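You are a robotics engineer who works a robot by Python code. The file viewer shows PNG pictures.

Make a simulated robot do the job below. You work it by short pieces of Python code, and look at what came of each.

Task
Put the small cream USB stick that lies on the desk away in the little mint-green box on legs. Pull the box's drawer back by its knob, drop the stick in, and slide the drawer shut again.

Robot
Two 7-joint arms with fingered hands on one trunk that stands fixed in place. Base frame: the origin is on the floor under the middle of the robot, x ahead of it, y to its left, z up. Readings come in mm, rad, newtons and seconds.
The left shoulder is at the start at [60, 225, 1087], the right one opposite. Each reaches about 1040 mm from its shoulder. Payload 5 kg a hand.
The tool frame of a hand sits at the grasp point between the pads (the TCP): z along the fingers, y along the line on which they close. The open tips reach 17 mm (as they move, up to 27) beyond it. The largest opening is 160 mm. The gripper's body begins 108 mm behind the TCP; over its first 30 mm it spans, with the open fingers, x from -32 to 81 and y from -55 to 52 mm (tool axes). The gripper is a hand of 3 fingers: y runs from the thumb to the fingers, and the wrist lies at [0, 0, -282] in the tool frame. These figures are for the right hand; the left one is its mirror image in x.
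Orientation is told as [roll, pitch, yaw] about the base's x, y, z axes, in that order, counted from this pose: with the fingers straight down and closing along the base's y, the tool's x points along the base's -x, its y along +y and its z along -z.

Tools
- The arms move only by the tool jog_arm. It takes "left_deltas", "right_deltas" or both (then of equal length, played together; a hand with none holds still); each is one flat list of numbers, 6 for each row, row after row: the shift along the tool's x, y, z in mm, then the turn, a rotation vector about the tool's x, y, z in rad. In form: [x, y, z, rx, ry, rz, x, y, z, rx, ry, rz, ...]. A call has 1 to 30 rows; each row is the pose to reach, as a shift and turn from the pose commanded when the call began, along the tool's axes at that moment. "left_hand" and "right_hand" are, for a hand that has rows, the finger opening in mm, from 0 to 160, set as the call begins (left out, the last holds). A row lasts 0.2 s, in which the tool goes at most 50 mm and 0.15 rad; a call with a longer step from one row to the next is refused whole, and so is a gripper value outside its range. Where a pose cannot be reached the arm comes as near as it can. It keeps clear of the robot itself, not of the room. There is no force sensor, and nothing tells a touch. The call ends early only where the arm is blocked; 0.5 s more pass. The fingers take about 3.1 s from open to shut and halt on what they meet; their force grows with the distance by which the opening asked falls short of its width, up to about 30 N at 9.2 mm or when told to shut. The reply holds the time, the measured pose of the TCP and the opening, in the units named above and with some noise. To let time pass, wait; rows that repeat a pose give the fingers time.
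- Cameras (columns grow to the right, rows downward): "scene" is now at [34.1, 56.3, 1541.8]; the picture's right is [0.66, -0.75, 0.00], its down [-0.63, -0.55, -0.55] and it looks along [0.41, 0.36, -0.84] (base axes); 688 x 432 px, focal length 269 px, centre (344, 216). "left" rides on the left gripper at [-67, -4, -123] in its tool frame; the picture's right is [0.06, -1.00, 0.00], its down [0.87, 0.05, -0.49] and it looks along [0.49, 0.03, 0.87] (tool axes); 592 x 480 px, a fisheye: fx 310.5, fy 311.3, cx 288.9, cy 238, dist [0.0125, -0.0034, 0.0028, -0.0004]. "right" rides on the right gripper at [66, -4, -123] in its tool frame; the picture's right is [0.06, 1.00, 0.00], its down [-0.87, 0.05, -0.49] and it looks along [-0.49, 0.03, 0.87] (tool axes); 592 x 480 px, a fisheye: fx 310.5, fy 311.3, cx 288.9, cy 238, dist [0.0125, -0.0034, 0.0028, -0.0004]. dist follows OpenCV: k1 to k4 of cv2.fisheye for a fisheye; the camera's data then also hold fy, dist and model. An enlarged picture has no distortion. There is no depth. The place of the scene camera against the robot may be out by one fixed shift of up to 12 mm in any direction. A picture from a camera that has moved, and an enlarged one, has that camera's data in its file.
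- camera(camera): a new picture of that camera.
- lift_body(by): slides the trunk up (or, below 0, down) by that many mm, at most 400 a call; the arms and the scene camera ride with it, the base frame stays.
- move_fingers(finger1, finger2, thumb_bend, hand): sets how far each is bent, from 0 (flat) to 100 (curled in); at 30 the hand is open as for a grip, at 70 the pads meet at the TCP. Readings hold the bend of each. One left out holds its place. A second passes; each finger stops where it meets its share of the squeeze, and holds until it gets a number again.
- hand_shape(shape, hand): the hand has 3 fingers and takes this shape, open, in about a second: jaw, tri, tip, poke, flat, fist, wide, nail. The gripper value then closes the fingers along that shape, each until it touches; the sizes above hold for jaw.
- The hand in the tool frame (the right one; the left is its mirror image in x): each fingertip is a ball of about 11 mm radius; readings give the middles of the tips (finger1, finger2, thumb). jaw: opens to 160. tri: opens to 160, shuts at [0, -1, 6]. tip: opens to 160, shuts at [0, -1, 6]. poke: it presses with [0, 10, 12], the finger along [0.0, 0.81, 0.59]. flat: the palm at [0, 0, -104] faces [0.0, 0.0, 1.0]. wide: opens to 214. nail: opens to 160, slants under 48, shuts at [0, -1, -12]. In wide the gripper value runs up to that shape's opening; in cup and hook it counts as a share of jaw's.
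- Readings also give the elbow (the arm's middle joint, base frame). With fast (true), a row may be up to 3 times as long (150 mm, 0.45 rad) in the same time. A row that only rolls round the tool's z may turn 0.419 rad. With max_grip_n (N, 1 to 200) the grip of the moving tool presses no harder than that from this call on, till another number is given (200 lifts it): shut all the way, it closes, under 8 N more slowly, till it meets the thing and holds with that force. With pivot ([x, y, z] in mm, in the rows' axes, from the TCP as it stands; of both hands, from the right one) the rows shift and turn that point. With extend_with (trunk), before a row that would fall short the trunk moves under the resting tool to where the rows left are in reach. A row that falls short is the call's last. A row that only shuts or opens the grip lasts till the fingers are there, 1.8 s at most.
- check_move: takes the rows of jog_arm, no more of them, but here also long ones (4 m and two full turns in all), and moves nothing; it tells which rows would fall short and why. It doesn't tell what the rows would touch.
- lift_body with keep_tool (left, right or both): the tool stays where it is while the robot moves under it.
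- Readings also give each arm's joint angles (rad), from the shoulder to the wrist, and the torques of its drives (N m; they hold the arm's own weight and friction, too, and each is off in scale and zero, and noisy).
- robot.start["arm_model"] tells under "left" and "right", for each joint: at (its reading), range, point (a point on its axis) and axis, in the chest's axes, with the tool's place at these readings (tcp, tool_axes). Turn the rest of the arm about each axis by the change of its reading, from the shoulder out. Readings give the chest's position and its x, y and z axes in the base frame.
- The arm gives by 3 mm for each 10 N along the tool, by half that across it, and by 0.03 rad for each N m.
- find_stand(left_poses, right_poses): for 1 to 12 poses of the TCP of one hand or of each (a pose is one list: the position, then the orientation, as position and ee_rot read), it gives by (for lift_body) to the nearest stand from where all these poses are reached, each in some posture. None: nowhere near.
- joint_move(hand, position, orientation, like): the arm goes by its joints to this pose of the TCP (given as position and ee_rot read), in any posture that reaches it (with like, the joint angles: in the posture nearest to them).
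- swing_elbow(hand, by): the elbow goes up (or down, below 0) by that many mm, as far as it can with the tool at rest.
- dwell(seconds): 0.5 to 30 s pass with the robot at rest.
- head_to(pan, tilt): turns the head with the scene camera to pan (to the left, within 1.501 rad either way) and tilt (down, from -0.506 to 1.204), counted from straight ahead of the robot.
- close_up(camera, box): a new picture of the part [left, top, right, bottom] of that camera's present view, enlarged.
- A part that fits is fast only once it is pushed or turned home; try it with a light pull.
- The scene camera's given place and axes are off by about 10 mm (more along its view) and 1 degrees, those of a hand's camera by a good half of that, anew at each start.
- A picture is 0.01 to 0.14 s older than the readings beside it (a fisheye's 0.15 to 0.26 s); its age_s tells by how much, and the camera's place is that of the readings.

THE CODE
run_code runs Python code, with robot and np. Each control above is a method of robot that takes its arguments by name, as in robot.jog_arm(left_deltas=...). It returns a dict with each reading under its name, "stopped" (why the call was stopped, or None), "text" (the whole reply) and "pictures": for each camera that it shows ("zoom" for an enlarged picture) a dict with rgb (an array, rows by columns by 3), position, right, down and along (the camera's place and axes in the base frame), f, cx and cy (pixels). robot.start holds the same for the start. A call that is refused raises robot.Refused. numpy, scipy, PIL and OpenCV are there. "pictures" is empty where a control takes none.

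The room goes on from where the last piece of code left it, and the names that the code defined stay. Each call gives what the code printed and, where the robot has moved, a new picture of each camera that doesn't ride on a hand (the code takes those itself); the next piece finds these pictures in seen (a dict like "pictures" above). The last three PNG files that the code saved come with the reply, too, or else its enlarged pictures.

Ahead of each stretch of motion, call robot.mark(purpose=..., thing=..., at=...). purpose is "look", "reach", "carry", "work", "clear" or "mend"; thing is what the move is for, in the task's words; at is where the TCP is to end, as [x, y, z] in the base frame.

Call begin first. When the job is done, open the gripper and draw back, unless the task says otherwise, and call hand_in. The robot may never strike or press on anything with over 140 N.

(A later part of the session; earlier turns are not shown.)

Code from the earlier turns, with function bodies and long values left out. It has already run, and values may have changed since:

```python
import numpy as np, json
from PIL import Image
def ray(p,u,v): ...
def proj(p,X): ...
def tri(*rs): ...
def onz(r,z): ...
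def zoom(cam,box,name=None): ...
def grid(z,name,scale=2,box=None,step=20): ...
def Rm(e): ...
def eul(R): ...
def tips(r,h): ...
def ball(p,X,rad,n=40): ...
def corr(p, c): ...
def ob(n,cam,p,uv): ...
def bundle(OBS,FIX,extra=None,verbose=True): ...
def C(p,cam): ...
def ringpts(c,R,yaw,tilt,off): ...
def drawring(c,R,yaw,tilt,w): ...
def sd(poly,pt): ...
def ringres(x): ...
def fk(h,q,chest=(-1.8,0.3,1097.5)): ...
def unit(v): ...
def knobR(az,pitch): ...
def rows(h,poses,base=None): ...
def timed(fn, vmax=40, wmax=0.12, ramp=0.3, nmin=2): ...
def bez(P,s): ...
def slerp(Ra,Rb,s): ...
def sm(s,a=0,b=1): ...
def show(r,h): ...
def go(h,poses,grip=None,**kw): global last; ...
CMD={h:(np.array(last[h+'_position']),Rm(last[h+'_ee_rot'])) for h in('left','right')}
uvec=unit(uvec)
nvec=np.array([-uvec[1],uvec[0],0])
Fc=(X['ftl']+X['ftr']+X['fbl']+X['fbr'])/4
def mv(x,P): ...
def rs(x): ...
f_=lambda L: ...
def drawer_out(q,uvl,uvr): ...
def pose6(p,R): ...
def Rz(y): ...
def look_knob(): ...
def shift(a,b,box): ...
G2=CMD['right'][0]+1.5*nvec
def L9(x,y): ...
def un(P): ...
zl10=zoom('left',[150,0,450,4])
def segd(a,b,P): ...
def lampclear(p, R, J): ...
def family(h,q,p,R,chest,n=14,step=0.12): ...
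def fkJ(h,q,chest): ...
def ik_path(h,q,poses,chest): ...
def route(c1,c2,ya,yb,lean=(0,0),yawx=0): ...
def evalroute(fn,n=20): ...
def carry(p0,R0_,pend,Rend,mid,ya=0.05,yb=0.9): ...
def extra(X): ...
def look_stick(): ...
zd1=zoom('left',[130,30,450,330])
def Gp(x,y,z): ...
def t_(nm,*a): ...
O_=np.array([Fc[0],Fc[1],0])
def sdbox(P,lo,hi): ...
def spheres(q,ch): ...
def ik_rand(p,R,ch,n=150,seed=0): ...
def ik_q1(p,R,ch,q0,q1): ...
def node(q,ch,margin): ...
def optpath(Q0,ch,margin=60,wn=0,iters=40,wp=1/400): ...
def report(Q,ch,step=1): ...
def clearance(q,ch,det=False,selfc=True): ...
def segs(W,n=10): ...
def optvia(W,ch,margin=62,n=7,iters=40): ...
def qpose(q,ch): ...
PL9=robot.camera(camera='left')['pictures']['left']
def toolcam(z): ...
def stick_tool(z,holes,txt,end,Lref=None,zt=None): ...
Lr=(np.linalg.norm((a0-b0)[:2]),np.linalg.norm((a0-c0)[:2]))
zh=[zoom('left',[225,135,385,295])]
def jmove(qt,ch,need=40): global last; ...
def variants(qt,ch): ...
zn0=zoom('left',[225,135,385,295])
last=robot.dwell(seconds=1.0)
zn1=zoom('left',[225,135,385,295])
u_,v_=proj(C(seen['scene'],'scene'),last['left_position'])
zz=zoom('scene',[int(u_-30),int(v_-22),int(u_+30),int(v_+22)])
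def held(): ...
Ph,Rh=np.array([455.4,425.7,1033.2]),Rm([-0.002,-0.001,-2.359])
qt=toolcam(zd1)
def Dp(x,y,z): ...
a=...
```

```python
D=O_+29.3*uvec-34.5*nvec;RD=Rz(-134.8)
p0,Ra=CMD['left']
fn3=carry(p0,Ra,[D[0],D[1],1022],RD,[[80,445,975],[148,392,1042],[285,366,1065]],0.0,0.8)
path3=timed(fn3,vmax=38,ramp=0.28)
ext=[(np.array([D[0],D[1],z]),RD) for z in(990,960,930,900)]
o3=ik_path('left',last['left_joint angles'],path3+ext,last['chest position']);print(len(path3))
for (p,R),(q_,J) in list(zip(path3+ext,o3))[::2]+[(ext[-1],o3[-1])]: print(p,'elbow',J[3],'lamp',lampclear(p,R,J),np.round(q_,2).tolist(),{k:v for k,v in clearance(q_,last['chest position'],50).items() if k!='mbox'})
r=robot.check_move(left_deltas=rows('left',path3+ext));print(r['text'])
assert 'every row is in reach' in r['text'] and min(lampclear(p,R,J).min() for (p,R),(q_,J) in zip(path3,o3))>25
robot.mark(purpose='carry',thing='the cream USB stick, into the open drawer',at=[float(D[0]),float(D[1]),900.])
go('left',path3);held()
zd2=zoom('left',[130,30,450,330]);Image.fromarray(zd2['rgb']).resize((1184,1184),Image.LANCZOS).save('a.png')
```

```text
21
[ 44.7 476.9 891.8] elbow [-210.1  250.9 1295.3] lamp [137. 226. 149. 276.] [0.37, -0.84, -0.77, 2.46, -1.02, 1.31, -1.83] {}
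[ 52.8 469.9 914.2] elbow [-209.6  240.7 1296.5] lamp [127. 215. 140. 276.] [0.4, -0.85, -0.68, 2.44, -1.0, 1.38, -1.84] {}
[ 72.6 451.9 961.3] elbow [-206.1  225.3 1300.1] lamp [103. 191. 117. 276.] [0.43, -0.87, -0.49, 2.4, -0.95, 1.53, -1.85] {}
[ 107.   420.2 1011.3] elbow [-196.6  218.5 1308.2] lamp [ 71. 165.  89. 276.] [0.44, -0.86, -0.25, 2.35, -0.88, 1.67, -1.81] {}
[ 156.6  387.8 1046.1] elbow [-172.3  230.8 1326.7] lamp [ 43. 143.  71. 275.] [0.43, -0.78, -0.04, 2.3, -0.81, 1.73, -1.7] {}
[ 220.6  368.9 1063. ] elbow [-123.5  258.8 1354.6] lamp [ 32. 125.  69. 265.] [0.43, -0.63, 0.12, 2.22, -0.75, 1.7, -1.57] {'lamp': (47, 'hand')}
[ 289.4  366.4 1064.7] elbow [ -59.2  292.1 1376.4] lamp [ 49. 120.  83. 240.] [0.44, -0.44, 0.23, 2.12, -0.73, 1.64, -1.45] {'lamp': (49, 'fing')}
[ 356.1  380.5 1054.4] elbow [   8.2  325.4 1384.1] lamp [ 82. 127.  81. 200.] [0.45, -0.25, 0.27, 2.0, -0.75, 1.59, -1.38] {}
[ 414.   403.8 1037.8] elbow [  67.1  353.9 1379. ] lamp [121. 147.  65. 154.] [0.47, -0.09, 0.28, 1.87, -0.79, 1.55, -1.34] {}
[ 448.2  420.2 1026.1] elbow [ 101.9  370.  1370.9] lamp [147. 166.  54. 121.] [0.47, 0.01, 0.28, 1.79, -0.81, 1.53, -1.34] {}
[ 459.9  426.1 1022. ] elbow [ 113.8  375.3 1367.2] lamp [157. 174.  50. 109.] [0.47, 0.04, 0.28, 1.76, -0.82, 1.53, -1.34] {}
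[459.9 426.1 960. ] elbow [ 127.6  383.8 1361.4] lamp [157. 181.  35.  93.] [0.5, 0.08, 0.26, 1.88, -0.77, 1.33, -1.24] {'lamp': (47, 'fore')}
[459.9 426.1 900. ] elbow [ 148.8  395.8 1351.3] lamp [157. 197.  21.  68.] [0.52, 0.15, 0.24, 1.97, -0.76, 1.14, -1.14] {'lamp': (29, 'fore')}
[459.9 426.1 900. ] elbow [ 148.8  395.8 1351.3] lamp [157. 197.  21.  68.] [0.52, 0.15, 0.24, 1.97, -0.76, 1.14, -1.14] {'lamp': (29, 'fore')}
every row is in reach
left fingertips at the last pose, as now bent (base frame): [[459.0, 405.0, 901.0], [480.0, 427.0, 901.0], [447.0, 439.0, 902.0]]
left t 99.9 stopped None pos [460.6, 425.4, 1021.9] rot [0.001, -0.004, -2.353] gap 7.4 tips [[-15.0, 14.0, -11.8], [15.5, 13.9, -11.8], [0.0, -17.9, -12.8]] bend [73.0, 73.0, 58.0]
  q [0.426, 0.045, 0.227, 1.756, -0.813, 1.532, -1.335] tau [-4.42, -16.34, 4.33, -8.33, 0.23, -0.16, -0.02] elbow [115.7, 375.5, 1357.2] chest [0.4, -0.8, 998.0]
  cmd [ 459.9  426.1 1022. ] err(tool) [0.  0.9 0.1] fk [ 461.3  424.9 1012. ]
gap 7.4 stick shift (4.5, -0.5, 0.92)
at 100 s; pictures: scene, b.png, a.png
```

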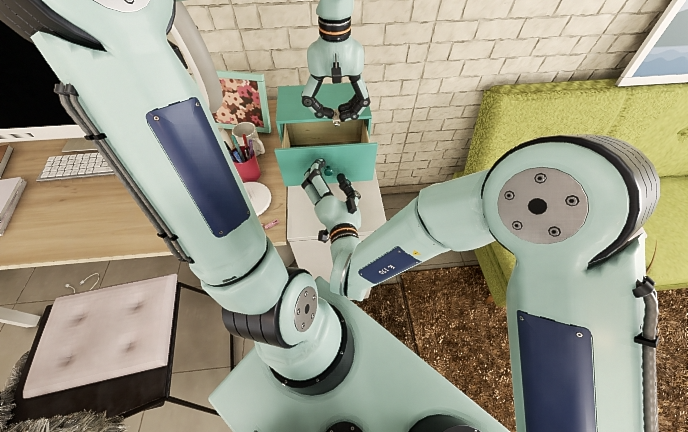

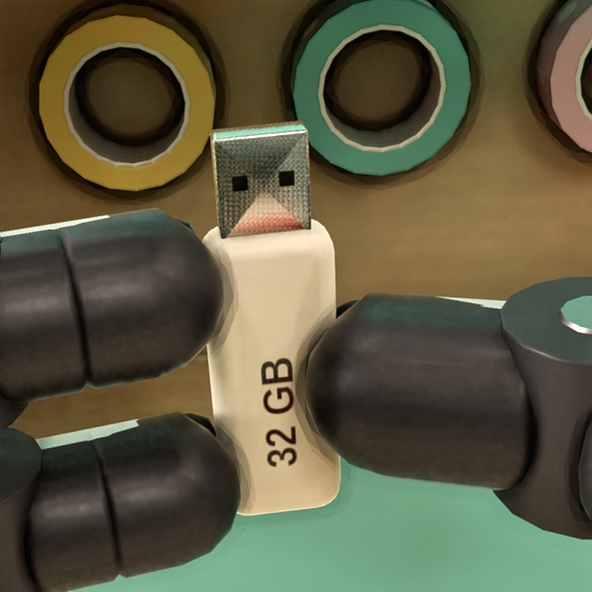

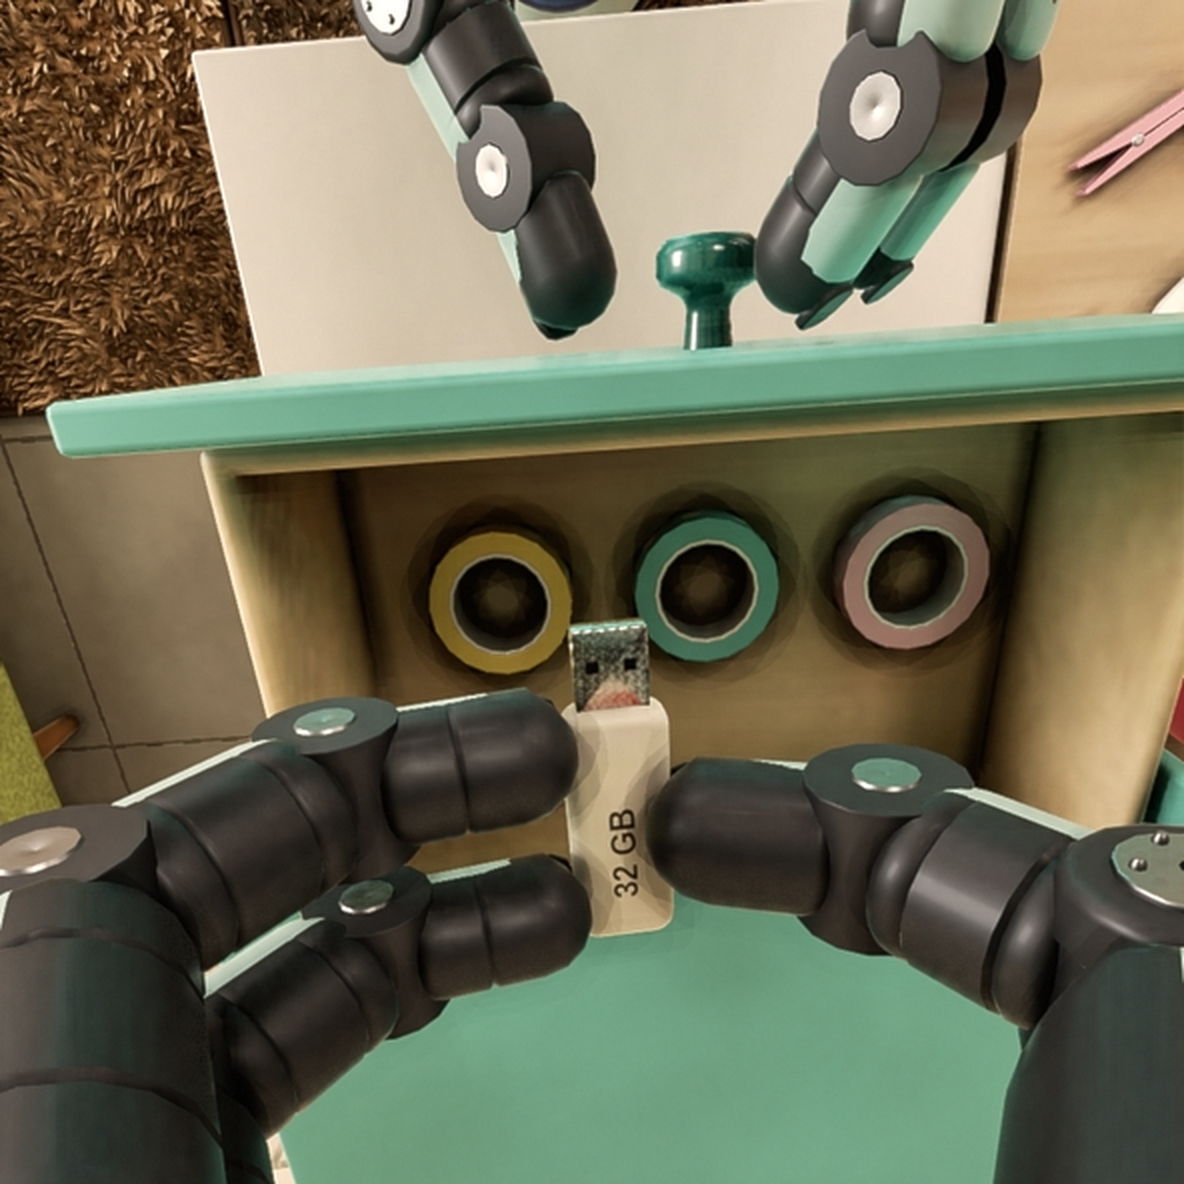

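```python
Ph,Rh=np.array(last['left_position']),Rm(last['left_ee_rot']);qt=toolcam(zd2)
def Tp(x,y,z):
    o,d=ray(qt,x/2,y/2);return Rh.T@(onz((Ph+Rh@o,Rh@d),z)-Ph)
for k,a in {'panel inner':(620,423,989),'wall inner':(620,451,949),'wall corner right':(236,476,949),'box edge':(470,866,983),'box edge2':(700,852,983),'yellow r':(571,598,883),'teal l':(636,592,883)}.items(): print(k,Tp(*a))
qf=toolcam(PL9)
for k,(uv,x) in {'finger PIP outer':((122,535),-27),'finger PIP disc':((177,507),-28),'thumb PIP outer':((1053,540),-15),'thumb disc':((990,507),-17)}.items():
    o,d=ray(qf,uv[0]/2,uv[1]/2);print(k,o+d*(x-o[0])/d[0])
```

```text
panel inner [-56.8  -6.6  33.1]
wall inner [-48.3  -7.5  73.1]
wall corner right [-48.9  77.9  73.2]
box edge [34.9 32.7 38.8]
box edge2 [ 34.7 -20.7  38.7]
yellow r [ -0.3   7.9 138.9]
teal l [ -0.8 -12.4 138.9]
finger PIP outer [-27.   74.1 -68.8]
finger PIP disc [-28.   65.5 -62.5]
thumb PIP outer [-15.  -76.6 -68.2]
thumb disc [-17.  -67.4 -59.6]
at 100 s; pictures: none, as the robot has not moved
```

```python
p0,Ra=CMD['left'];pe=p0+Ra@np.array([-5,-0.6,0]);pe[2]=900.
robot.mark(purpose='carry',thing='the cream USB stick, into the open drawer',at=[float(v) for v in pe])
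path=timed(lambda s:(np.r_[(p0+(pe-p0)*sm(s,0,0.22))[:2],p0[2]+(pe[2]-p0[2])*s],RD),vmax=19)
zk13=zoom('scene',[265,75,395,190])
go('left',path);held()
zd3=zoom('left',[130,60,450,360]);Image.fromarray(zd3['rgb']).resize((1184,1184),Image.LANCZOS).save('a.png')
zk14=zoom('scene',[265,75,395,190],'c.png');print('box',shift(zk13,zk14,(130,30,200,70)),'drawer',shift(zk13,zk14,(480,245,535,290)))
```

```text
left t 102.3 stopped None pos [455.4, 423.7, 900.6] rot [0.003, -0.002, -2.35] gap 7.3 tips [[-15.0, 14.0, -11.8], [14.4, 14.7, -10.8], [0.0, -17.9, -12.8]] bend [73.0, 73.0, 58.0]
  q [0.463, 0.138, 0.175, 1.983, -0.744, 1.131, -1.138] tau [-4.9, -17.04, 4.39, -7.5, 0.13, -0.15, -0.07] elbow [149.1, 394.1, 1343.2] chest [0.5, -0.8, 998.0]
  cmd [456.  422.9 900. ] err(tool) [ 0.1 -0.9 -0.6] fk [456.7 422.3 890. ]
gap 7.3 stick shift (1.75, -0.75, 0.92)
box (0.25, 0.0, 0.99) drawer (0.5, 0.0, 0.91)
at 102 s; pictures: scene, b.png, a.png, c.png
```

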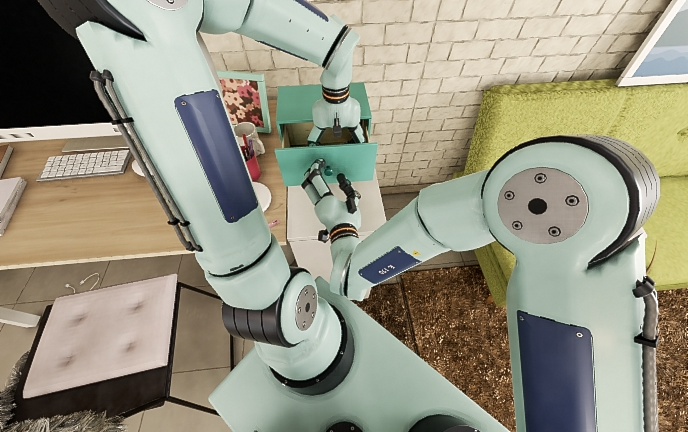

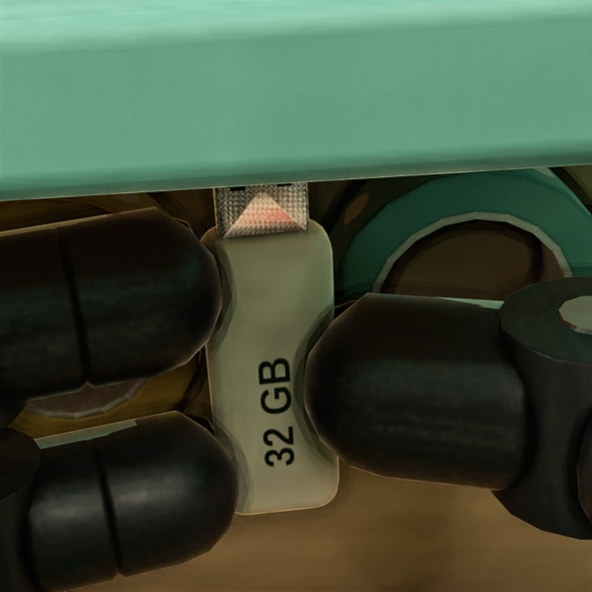

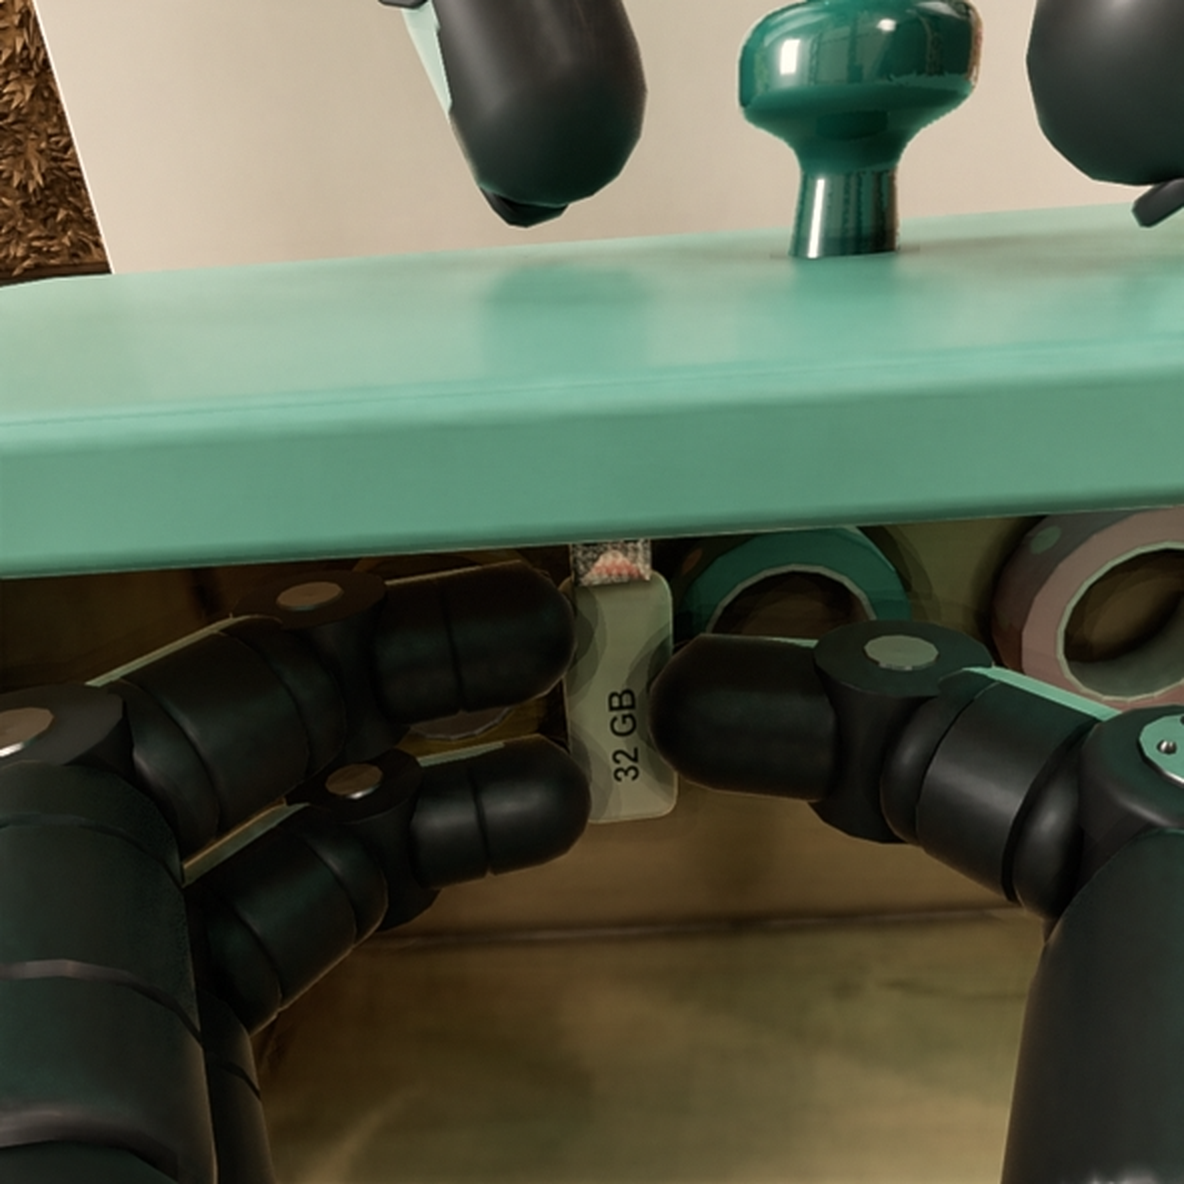

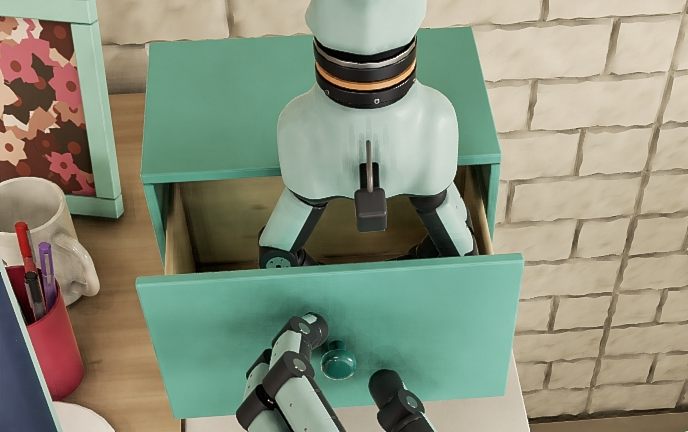

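```python
p0,Ra=CMD['left'];pe=np.array([p0[0],p0[1],1000.])-0*nvec;pf=np.array([p0[0],p0[1],1095.])+25*uvec-12*nvec
robot.mark(purpose='clear',thing='the cream USB stick, dropped in the drawer',at=[float(v) for v in pf])
def up(s):
    z=900+(1095-900)*s;return np.r_[(p0+(pf-p0)*sm(z,1005,1095))[:2],z],RD
path=[(p0,RD)]*4+timed(up,vmax=28)
o=ik_path('left',last['left_joint angles'],path,last['chest position']);print(len(path),np.array([lampclear(p,R,J) for (p,R),(q_,J) in zip(path,o)]).min(0))
go('left',path,grip=23)
zd4=zoom('left',[170,30,410,250]);Image.fromarray(zd4['rgb']).resize((1184,1184),Image.LANCZOS).save('a.png')
zk15=zoom('scene',[265,75,395,190],'c.png');print('box',shift(zk13,zk15,(130,30,200,70)),'drawer',shift(zk13,zk15,(480,245,535,290)))
za9=zoom('right',[200,140,400,320],'b.png');show(last,'right')
```

```text
15 [154. 173.  24.  74.]
left t 106.7 stopped None pos [466.2, 396.8, 1093.8] rot [0.003, -0.001, -2.352] gap 23.1 tips [[-15.3, 21.7, -12.0], [15.3, 22.2, -10.9], [-0.1, -24.8, -13.3]] bend [70.0, 70.0, 55.0]
  q [0.328, 0.031, 0.257, 1.606, -0.913, 1.789, -1.384] tau [-5.25, -14.23, 4.34, -9.11, 0.04, -0.01, -0.09] elbow [111.9, 367.8, 1360.0] chest [0.4, -0.8, 998.0]
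  cmd [ 465.5  396.9 1095. ] err(tool) [0.4 0.5 1.2] fk [ 466.   396.  1085.3]
box (0.25, 0.0, 0.99) drawer (0.25, 0.0, 0.99)
right t 106.7 stopped None pos [376.3, 379.4, 922.2] rot [1.428, -0.882, -0.59] gap 49.7 tips [[15.2, 35.3, 5.6], [-14.7, 35.6, 5.9], [-0.3, -36.5, 4.8]] bend [58.0, 58.0, 58.0]
  q [-0.953, 1.054, 0.269, 2.194, 0.829, -1.642, -0.834] tau [-4.73, -26.23, 3.39, -3.74, -0.91, -1.28, 0.57] elbow [264.6, 8.9, 1247.7] chest [0.4, -0.8, 998.0]
  cmd [374.9 379.  920.6] err(tool) [-1.8  0.4  1.1] fk [375.9 379.2 912.5]
at 107 s; pictures: scene, a.png, c.png, b.png
```

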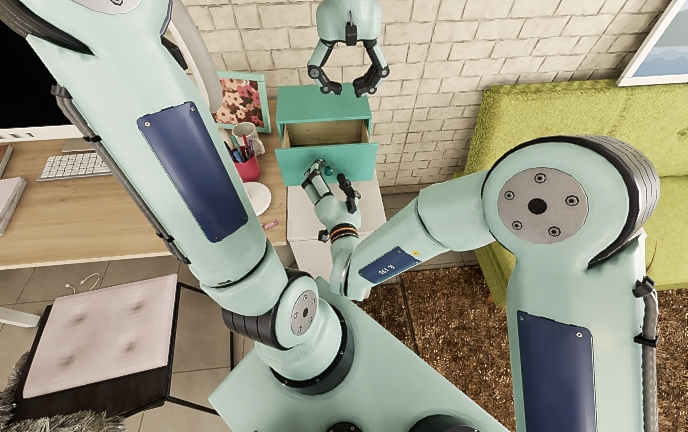

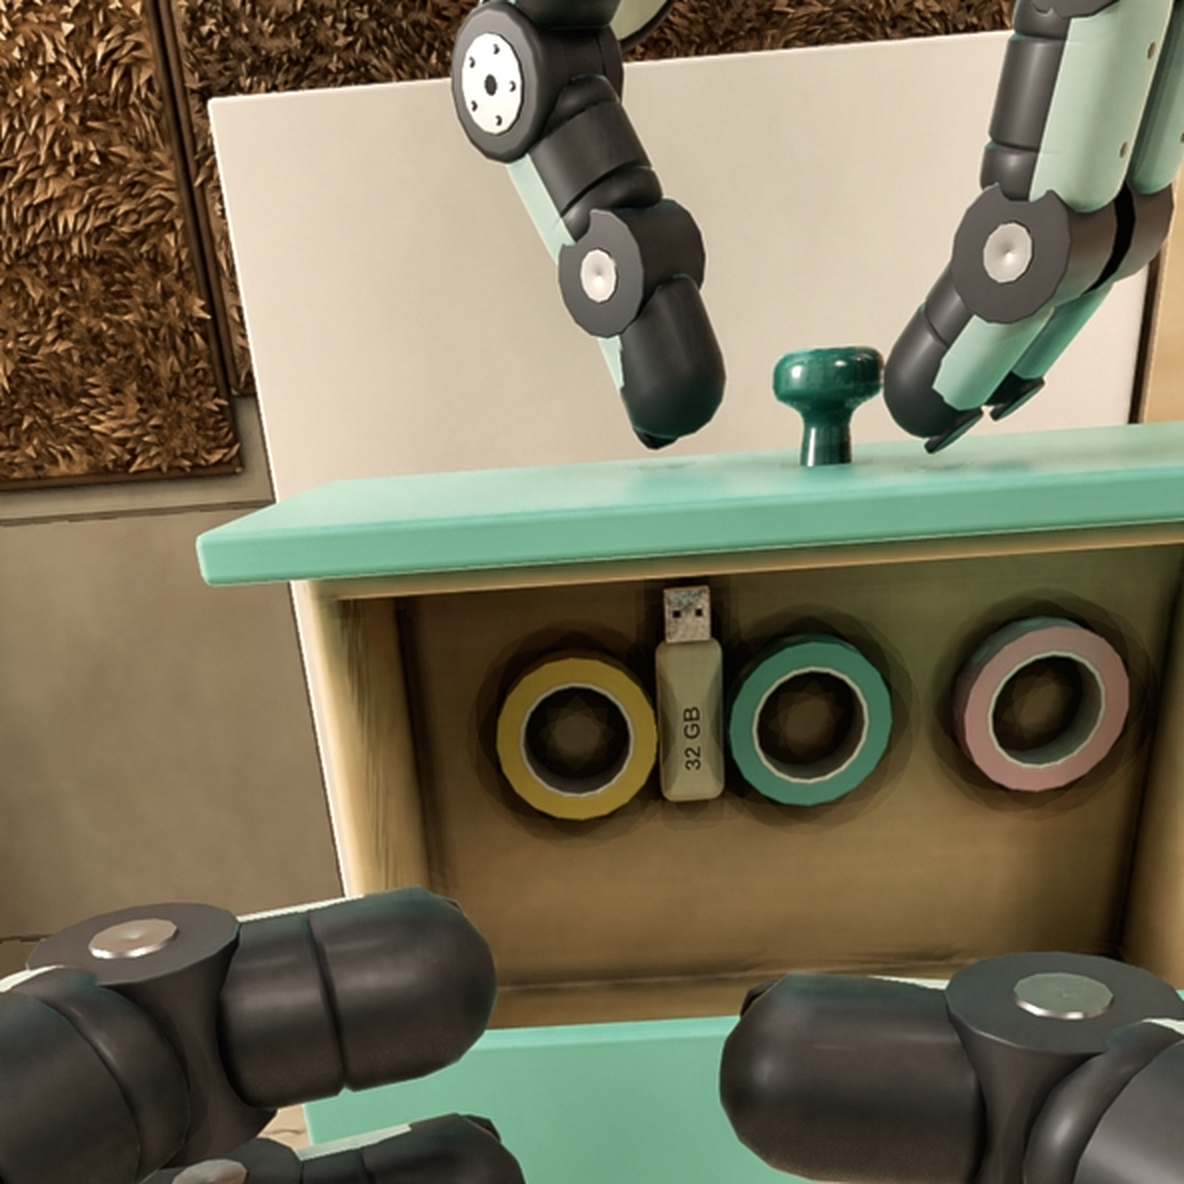

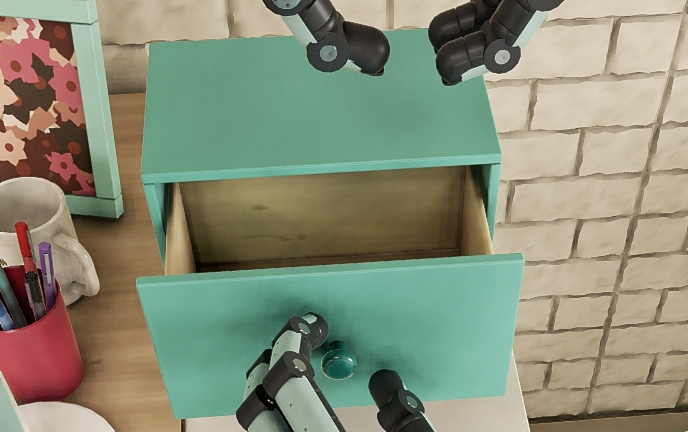

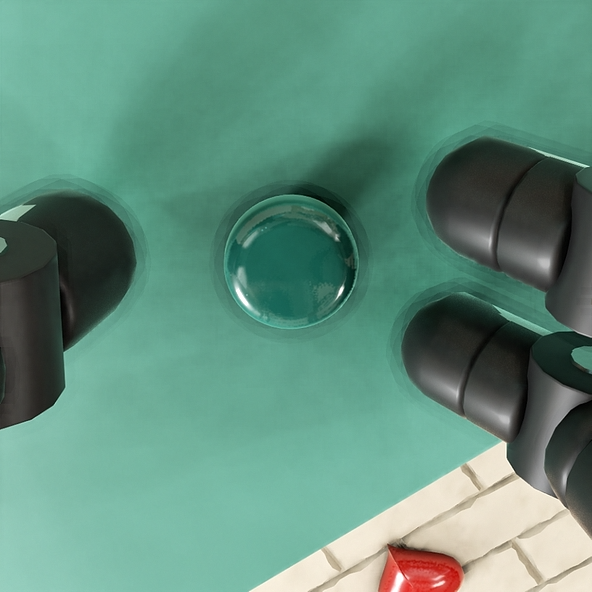

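```python
import inspect
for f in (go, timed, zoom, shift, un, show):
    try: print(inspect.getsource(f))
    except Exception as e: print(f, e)
print(CMD['right'], G2, nvec, Fc)
z1=zoom('scene',[265,75,395,190],'c1')
z2=zoom('left',[170,30,410,250],'c2')
z3=zoom('right',[200,140,400,320],'c3')
```

```text
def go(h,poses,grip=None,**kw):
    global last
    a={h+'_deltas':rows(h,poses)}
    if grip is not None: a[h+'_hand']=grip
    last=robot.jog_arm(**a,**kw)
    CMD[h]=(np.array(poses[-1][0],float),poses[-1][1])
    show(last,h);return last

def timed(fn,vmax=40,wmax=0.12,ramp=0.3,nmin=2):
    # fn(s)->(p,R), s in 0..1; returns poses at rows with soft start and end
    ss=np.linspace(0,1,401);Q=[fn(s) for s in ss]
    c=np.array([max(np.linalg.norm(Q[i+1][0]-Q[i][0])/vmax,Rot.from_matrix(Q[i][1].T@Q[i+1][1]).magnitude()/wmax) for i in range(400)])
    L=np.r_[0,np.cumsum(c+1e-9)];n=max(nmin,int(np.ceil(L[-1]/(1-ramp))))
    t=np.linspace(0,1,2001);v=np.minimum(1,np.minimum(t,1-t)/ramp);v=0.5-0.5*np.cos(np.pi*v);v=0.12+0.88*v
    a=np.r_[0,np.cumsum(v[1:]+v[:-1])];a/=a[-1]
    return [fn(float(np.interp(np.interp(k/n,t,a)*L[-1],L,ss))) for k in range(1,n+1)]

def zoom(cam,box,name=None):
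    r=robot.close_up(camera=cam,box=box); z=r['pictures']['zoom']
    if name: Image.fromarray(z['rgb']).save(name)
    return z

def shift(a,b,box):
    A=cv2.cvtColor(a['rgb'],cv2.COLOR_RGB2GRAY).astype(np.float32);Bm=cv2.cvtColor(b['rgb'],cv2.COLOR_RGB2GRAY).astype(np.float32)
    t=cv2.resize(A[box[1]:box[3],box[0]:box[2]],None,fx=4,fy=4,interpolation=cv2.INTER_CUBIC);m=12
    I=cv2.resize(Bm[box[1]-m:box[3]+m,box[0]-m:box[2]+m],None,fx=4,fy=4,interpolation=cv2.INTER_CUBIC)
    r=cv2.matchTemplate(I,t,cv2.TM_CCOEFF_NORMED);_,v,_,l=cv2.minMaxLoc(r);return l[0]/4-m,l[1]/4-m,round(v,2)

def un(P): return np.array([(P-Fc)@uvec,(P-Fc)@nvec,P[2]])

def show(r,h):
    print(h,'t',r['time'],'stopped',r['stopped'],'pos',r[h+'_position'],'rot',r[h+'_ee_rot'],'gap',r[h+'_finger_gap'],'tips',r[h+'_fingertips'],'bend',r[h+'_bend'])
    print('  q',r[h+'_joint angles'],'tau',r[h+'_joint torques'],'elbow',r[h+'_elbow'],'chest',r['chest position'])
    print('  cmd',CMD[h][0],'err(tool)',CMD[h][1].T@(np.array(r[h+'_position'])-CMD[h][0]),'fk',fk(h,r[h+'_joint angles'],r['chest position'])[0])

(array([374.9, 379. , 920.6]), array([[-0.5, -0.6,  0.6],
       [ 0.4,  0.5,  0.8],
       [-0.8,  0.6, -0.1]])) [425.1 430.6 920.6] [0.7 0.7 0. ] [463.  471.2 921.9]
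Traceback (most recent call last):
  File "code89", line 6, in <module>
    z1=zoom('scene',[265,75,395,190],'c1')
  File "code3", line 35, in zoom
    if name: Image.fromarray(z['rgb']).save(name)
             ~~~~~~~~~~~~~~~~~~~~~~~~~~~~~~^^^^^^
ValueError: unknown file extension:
at 107 s; pictures: 256_zoom.png
```

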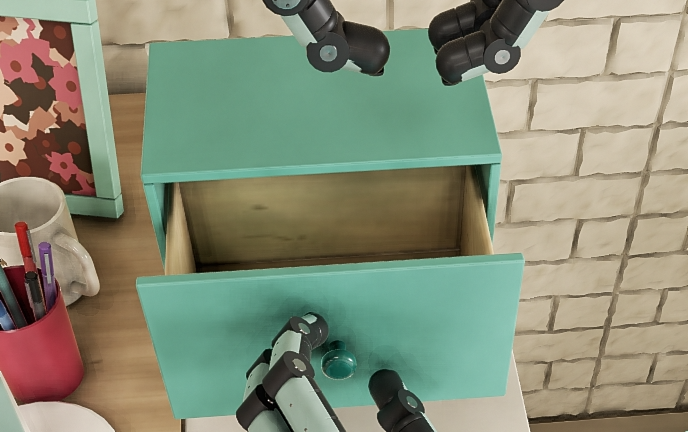

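```python
z1=zoom('scene',[265,75,395,190])
z2=zoom('left',[170,30,410,250],'c2.png')
z3=zoom('right',[200,140,400,320],'c3.png')
pl=robot.camera(camera='left')['pictures']['left'];Image.fromarray(pl['rgb']).save('c4.png')
np.set_printoptions(precision=3,suppress=True)
print(CMD['right'],nvec,uvec)
```

```text
(array([374.86 , 378.988, 920.628]), array([[-0.529, -0.557,  0.64 ],
       [ 0.352,  0.542,  0.763],
       [-0.772,  0.629, -0.091]])) [0.697 0.717 0.   ] [ 0.717 -0.697  0.   ]
at 107 s; pictures: c2.png, c3.png, c4.png
```

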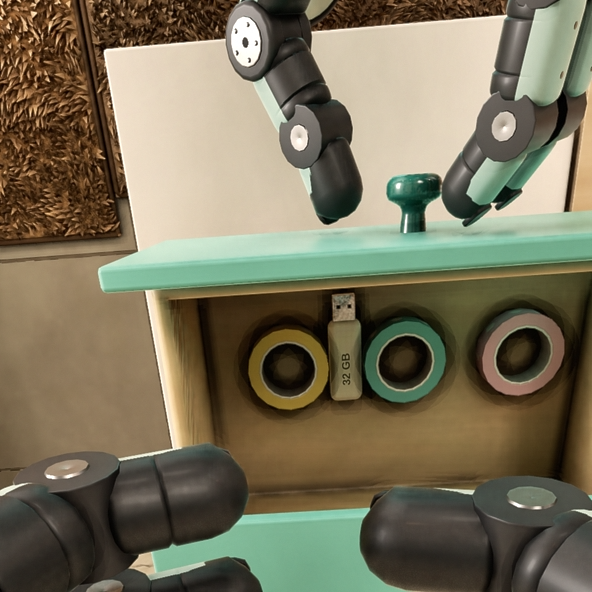

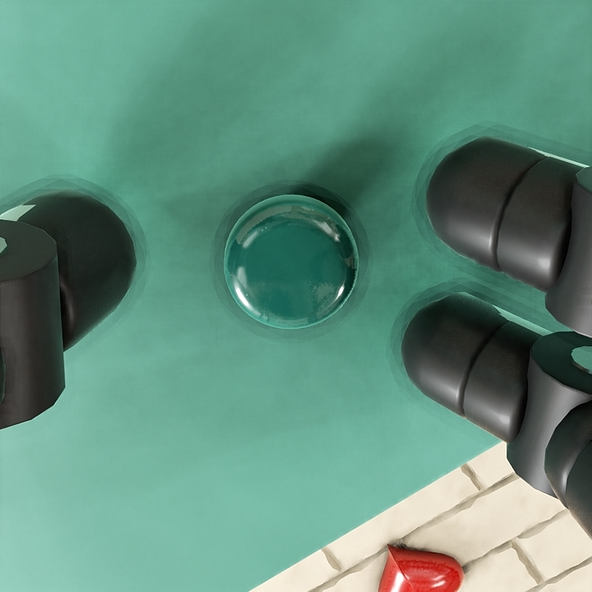

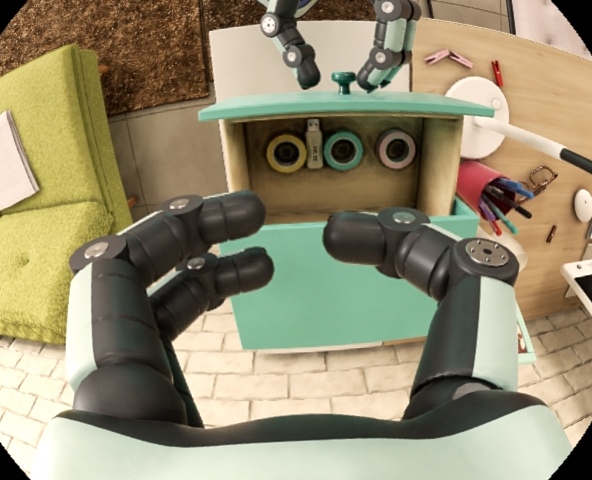

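```python
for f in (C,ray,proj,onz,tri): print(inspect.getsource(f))
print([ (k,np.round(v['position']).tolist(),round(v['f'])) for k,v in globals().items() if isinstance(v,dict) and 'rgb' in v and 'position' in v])
zs=zoom('scene',[280,100,380,163]);Image.fromarray(zs['rgb']).resize((1376,864),Image.LANCZOS).save('a.png')
zl=zoom('left',[180,60,520,260]);print(zl['rgb'].shape);Image.fromarray(zl['rgb']).resize((zl['rgb'].shape[1]*2,zl['rgb'].shape[0]*2),Image.LANCZOS).save('b.png')
```

```text
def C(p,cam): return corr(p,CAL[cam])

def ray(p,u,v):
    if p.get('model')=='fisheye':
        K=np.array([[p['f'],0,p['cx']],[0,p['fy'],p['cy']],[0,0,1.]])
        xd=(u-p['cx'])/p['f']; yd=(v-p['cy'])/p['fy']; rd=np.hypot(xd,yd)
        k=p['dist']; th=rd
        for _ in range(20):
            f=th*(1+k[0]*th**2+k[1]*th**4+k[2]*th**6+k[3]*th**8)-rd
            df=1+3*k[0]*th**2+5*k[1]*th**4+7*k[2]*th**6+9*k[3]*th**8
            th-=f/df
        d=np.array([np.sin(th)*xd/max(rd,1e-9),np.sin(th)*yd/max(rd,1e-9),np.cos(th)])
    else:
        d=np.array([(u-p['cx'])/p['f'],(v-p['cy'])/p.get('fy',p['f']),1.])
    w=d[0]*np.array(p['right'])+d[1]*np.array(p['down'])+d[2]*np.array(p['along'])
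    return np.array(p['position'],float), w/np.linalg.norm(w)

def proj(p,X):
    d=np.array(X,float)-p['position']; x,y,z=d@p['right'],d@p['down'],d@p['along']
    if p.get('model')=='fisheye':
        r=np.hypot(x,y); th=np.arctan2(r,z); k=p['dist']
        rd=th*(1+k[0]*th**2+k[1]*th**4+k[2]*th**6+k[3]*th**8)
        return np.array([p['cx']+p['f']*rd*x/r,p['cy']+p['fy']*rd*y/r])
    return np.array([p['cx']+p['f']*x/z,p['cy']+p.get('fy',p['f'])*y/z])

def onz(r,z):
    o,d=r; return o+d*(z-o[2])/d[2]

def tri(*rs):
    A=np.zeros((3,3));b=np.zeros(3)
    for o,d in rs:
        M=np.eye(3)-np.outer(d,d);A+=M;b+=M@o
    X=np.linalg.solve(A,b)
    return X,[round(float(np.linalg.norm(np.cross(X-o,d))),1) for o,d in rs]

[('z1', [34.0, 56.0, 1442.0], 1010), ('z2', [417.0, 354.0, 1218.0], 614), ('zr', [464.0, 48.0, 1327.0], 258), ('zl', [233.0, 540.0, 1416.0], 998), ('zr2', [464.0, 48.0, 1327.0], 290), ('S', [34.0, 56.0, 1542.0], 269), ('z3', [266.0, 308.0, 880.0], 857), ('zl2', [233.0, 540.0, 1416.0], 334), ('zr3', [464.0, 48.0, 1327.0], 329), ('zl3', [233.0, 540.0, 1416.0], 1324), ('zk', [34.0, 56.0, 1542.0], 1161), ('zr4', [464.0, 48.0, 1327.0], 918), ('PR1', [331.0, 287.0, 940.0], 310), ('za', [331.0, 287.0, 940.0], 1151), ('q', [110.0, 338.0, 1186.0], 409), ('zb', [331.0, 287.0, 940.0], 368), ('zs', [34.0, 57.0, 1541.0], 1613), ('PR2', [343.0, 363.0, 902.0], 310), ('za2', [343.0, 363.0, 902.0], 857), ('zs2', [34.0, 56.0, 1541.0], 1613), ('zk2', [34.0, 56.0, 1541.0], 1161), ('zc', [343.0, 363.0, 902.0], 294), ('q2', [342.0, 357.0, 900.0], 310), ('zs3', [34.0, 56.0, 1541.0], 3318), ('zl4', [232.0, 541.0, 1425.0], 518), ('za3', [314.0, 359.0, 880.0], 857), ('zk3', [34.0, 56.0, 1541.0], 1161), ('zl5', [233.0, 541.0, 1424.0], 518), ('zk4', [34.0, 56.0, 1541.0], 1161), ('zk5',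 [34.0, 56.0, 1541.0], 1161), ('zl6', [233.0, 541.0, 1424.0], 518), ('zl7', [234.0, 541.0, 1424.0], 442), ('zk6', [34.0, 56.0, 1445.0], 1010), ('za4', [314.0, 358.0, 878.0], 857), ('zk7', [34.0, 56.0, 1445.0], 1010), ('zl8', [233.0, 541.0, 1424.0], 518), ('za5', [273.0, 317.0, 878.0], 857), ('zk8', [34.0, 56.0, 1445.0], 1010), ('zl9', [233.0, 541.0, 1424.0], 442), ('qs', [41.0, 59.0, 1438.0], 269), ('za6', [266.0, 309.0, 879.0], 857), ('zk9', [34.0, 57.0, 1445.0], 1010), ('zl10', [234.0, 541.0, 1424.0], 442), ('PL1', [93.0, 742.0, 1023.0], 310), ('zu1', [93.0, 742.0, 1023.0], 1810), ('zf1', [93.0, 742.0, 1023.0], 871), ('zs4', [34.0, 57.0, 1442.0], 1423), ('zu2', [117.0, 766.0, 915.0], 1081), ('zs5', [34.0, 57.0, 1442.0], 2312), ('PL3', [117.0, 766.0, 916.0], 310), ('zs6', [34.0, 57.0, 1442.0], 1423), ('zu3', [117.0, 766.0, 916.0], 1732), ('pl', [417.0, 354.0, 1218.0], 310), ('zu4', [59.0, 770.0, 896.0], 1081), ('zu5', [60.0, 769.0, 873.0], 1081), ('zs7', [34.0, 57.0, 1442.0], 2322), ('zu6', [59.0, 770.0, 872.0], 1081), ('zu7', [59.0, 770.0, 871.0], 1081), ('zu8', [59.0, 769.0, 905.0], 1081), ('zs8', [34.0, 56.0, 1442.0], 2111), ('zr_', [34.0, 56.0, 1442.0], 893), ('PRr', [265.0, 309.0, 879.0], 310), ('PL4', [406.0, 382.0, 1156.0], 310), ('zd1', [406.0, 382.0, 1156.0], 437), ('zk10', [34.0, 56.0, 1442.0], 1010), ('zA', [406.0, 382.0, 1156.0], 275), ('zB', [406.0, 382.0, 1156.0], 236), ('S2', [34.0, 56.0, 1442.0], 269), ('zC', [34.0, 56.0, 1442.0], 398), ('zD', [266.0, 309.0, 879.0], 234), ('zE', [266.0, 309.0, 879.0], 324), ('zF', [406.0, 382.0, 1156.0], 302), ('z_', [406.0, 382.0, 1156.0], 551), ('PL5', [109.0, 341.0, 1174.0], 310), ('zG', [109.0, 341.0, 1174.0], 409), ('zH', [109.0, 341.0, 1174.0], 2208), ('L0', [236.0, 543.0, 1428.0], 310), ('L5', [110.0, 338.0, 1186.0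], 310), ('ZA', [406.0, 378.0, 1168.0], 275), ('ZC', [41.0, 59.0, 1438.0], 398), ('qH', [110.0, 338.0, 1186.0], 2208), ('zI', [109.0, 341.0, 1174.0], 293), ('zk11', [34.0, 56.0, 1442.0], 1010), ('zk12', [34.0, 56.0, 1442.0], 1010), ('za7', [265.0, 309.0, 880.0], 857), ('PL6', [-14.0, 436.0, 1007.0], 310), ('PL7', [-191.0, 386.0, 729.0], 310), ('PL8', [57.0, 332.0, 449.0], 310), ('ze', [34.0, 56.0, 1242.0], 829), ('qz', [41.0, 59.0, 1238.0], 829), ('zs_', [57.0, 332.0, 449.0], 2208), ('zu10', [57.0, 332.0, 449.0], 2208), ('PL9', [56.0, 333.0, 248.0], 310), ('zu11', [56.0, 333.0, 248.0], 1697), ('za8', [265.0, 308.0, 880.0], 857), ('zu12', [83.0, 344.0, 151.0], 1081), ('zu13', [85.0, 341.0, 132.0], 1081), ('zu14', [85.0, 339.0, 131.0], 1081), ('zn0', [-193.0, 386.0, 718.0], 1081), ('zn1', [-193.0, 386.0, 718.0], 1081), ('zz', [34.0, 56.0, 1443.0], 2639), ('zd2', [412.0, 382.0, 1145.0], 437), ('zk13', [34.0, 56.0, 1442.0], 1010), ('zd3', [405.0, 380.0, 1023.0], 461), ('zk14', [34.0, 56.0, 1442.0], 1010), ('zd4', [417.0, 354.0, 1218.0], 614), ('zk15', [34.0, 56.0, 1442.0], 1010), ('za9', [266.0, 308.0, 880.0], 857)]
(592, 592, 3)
at 107 s; pictures: a.png, b.png
```

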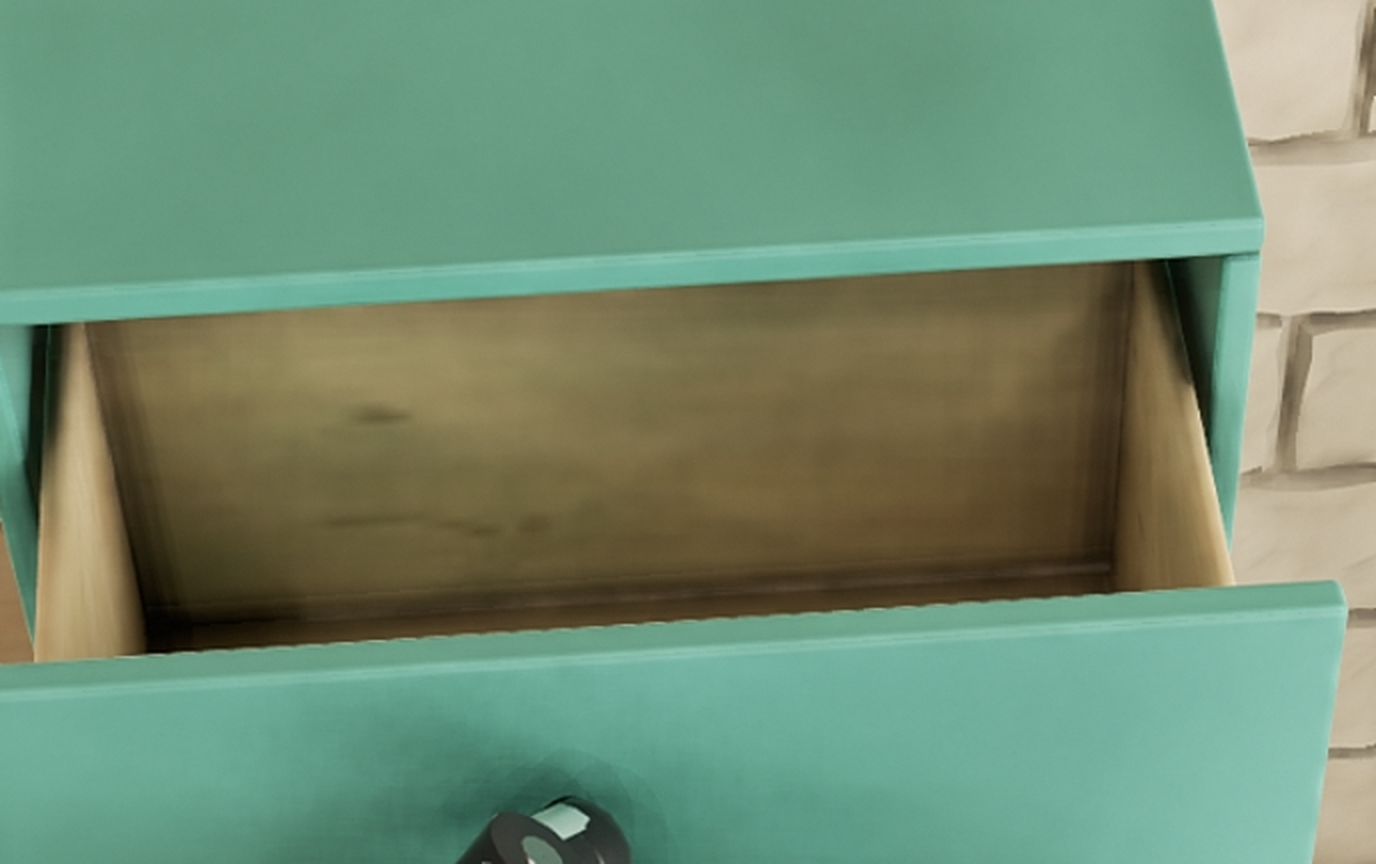

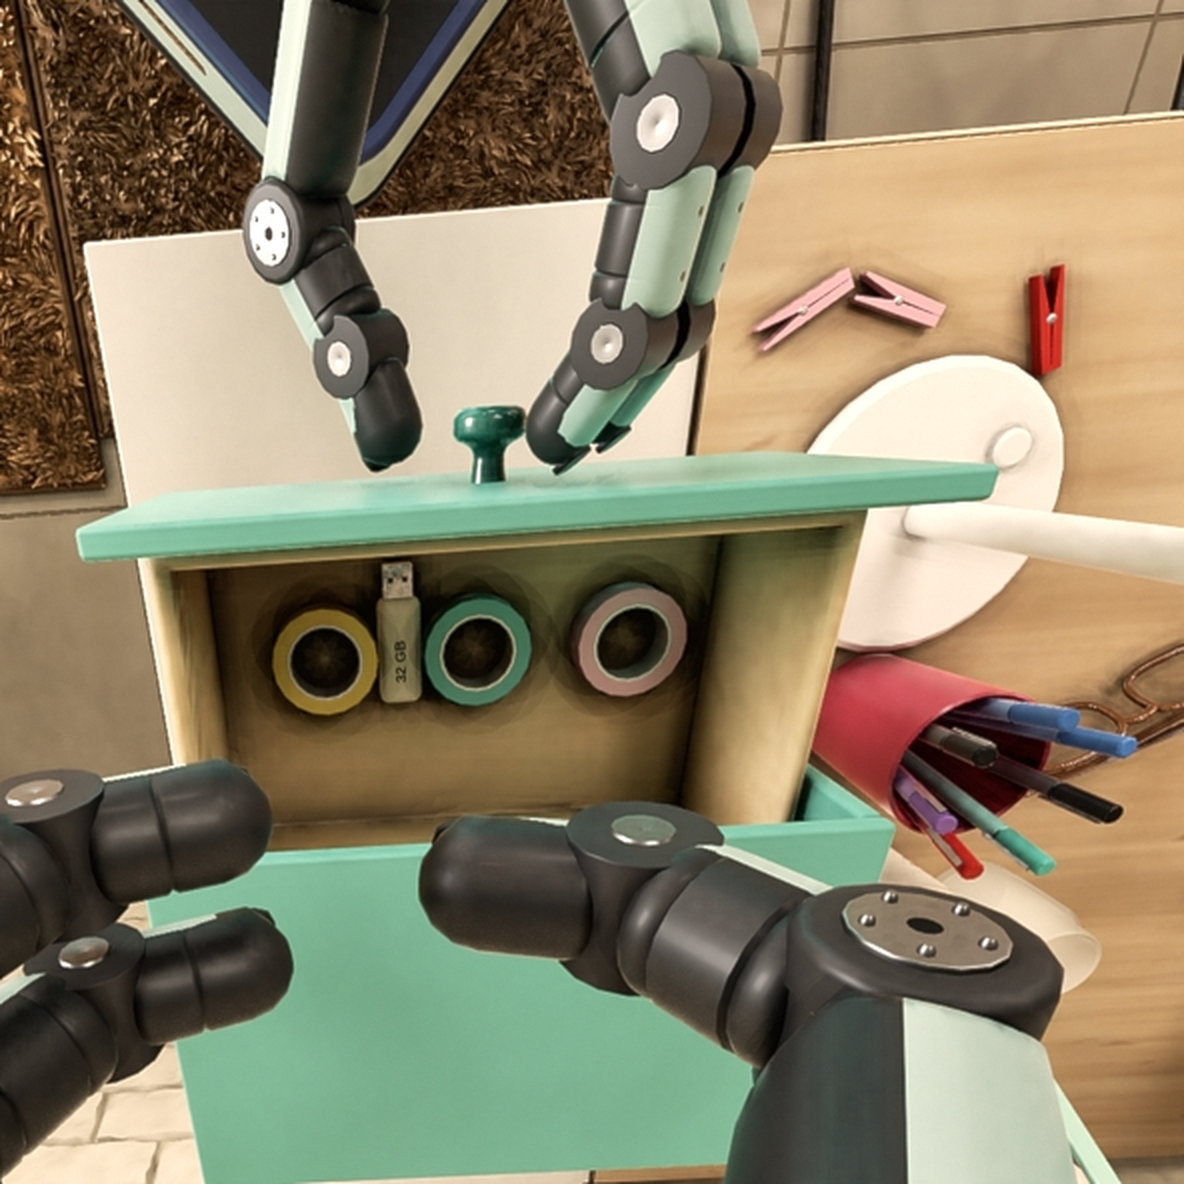

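```python
ql=C(zl,'left');qs=C(zs,'scene');q1=C(z1,'scene')
def L(u,v): return ray(ql,u/2-0.25,v/2-0.25)
def S_(u,v): return ray(qs,u/2-0.25,v/2-0.25)
for nm,a,b in (('box FL corner',L(893,822),ray(q1,142,175)),('panel back L',L(993,497),ray(q1,137,278)),('panel back R',L(84,560),S_(1338,581)),('panel front R',L(77,531),S_(1345,604))):
    X,e=tri(a,b);print(nm,un(X),e)
for z in (991,989):
  print(z,[un(onz(L(*p),z)).round(1) for p in ((893,822),(350,847),(993,497),(500,527),(84,560),(77,531))])
  print(z,[un(onz(S_(*p),z)).round(1) for p in ((1262,216),(10,290),(1338,581),(10,663))])
print(un(np.array(last['right_position'])),last['right_fingertips'])
R=CMD['right'][1]
for k,t in (last['right_fingertips'].items() if isinstance(last['right_fingertips'],dict) else enumerate(last['right_fingertips'])): print(k,t)
```

```text
box FL corner [-122.529    4.472  992.387] [1.3, 1.3]
panel back L [-124.773  -91.379  989.453] [0.2, 0.2]
panel back R [122.453 -94.92  989.933] [0.7, 0.7]
panel front R [ 122.201 -102.513  991.447] [0.7, 0.7]
991 [array([-122.1,    4.2,  991. ]), array([ 55. ,  -0.4, 991. ]), array([-123.9,  -91.5,  991. ]), array([  7.7, -94.4, 991. ]), array([122.9, -95. , 991. ]), array([ 123.1, -102.5,  991. ])]
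991 [array([124.9,   5.7, 991. ]), array([-113. ,    8.7,  991. ]), array([121.4, -96.3, 991. ]), array([-111. ,  -92.4,  991. ])]
989 [array([-123.5,    5.3,  989. ]), array([ 55.1,   0.6, 989. ]), array([-125.4,  -91.2,  989. ]), array([  7.3, -94.2, 989. ]), array([123.5, -94.8, 989. ]), array([ 123.7, -102.3,  989. ])]
989 [array([125.5,   8.3, 989. ]), array([-113.4,   11.4,  989. ]), array([122. , -94.1, 989. ]), array([-111.4,  -90.2,  989. ])]
[   1.908 -126.254  922.2  ] [[15.2, 35.3, 5.6], [-14.7, 35.6, 5.9], [-0.3, -36.5, 4.8]]
0 [15.2, 35.3, 5.6]
1 [-14.7, 35.6, 5.9]
2 [-0.3, -36.5, 4.8]
at 107 s; pictures: none, as the robot has not moved
```

```python
P0,R0=CMD['right'];P0=P0.copy()
P1=P0+92*nvec
robot.mark(purpose='work',thing="the box's drawer",at=P1.tolist())
poses=[(P0,R0)]*6+timed(lambda s:(P0+92*s*nvec,R0),vmax=9)
print(len(poses))
go('right',poses,grip=0,max_grip_n=22)
zk16=zoom('scene',[265,75,395,190],'a.png')
print(shift(z1,zk16,(130,30,200,70)))
zl_2=zoom('left',[180,60,520,260]);Image.fromarray(zl_2['rgb']).resize((1184,1184),Image.LANCZOS).save('b.png')
zs_2=zoom('scene',[280,100,380,163]);Image.fromarray(zs_2['rgb']).resize((1376,864),Image.LANCZOS).save('c.png')
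```

```text
21
right t 112.6 stopped None pos [439.7, 446.1, 921.5] rot [1.429, -0.881, -0.592] gap 12.0 tips [[15.6, 16.1, 5.8], [-14.9, 14.1, 4.1], [0.6, -15.8, 3.9]] bend [68.0, 68.0, 67.0]
  q [-0.941, 1.129, 0.213, 1.916, 0.681, -1.375, -0.962] tau [-7.4, -27.47, 5.11, -5.51, -1.62, -1.31, 0.54] elbow [276.5, 21.3, 1224.2] chest [0.6, -1.0, 998.0]
  cmd [439.021 444.922 920.628] err(tool) [-0.618  0.809  1.254] fk [440.108 443.882 911.281]
(-0.5, 0.0, 0.99)
at 113 s; pictures: scene, a.png, b.png, c.png
```

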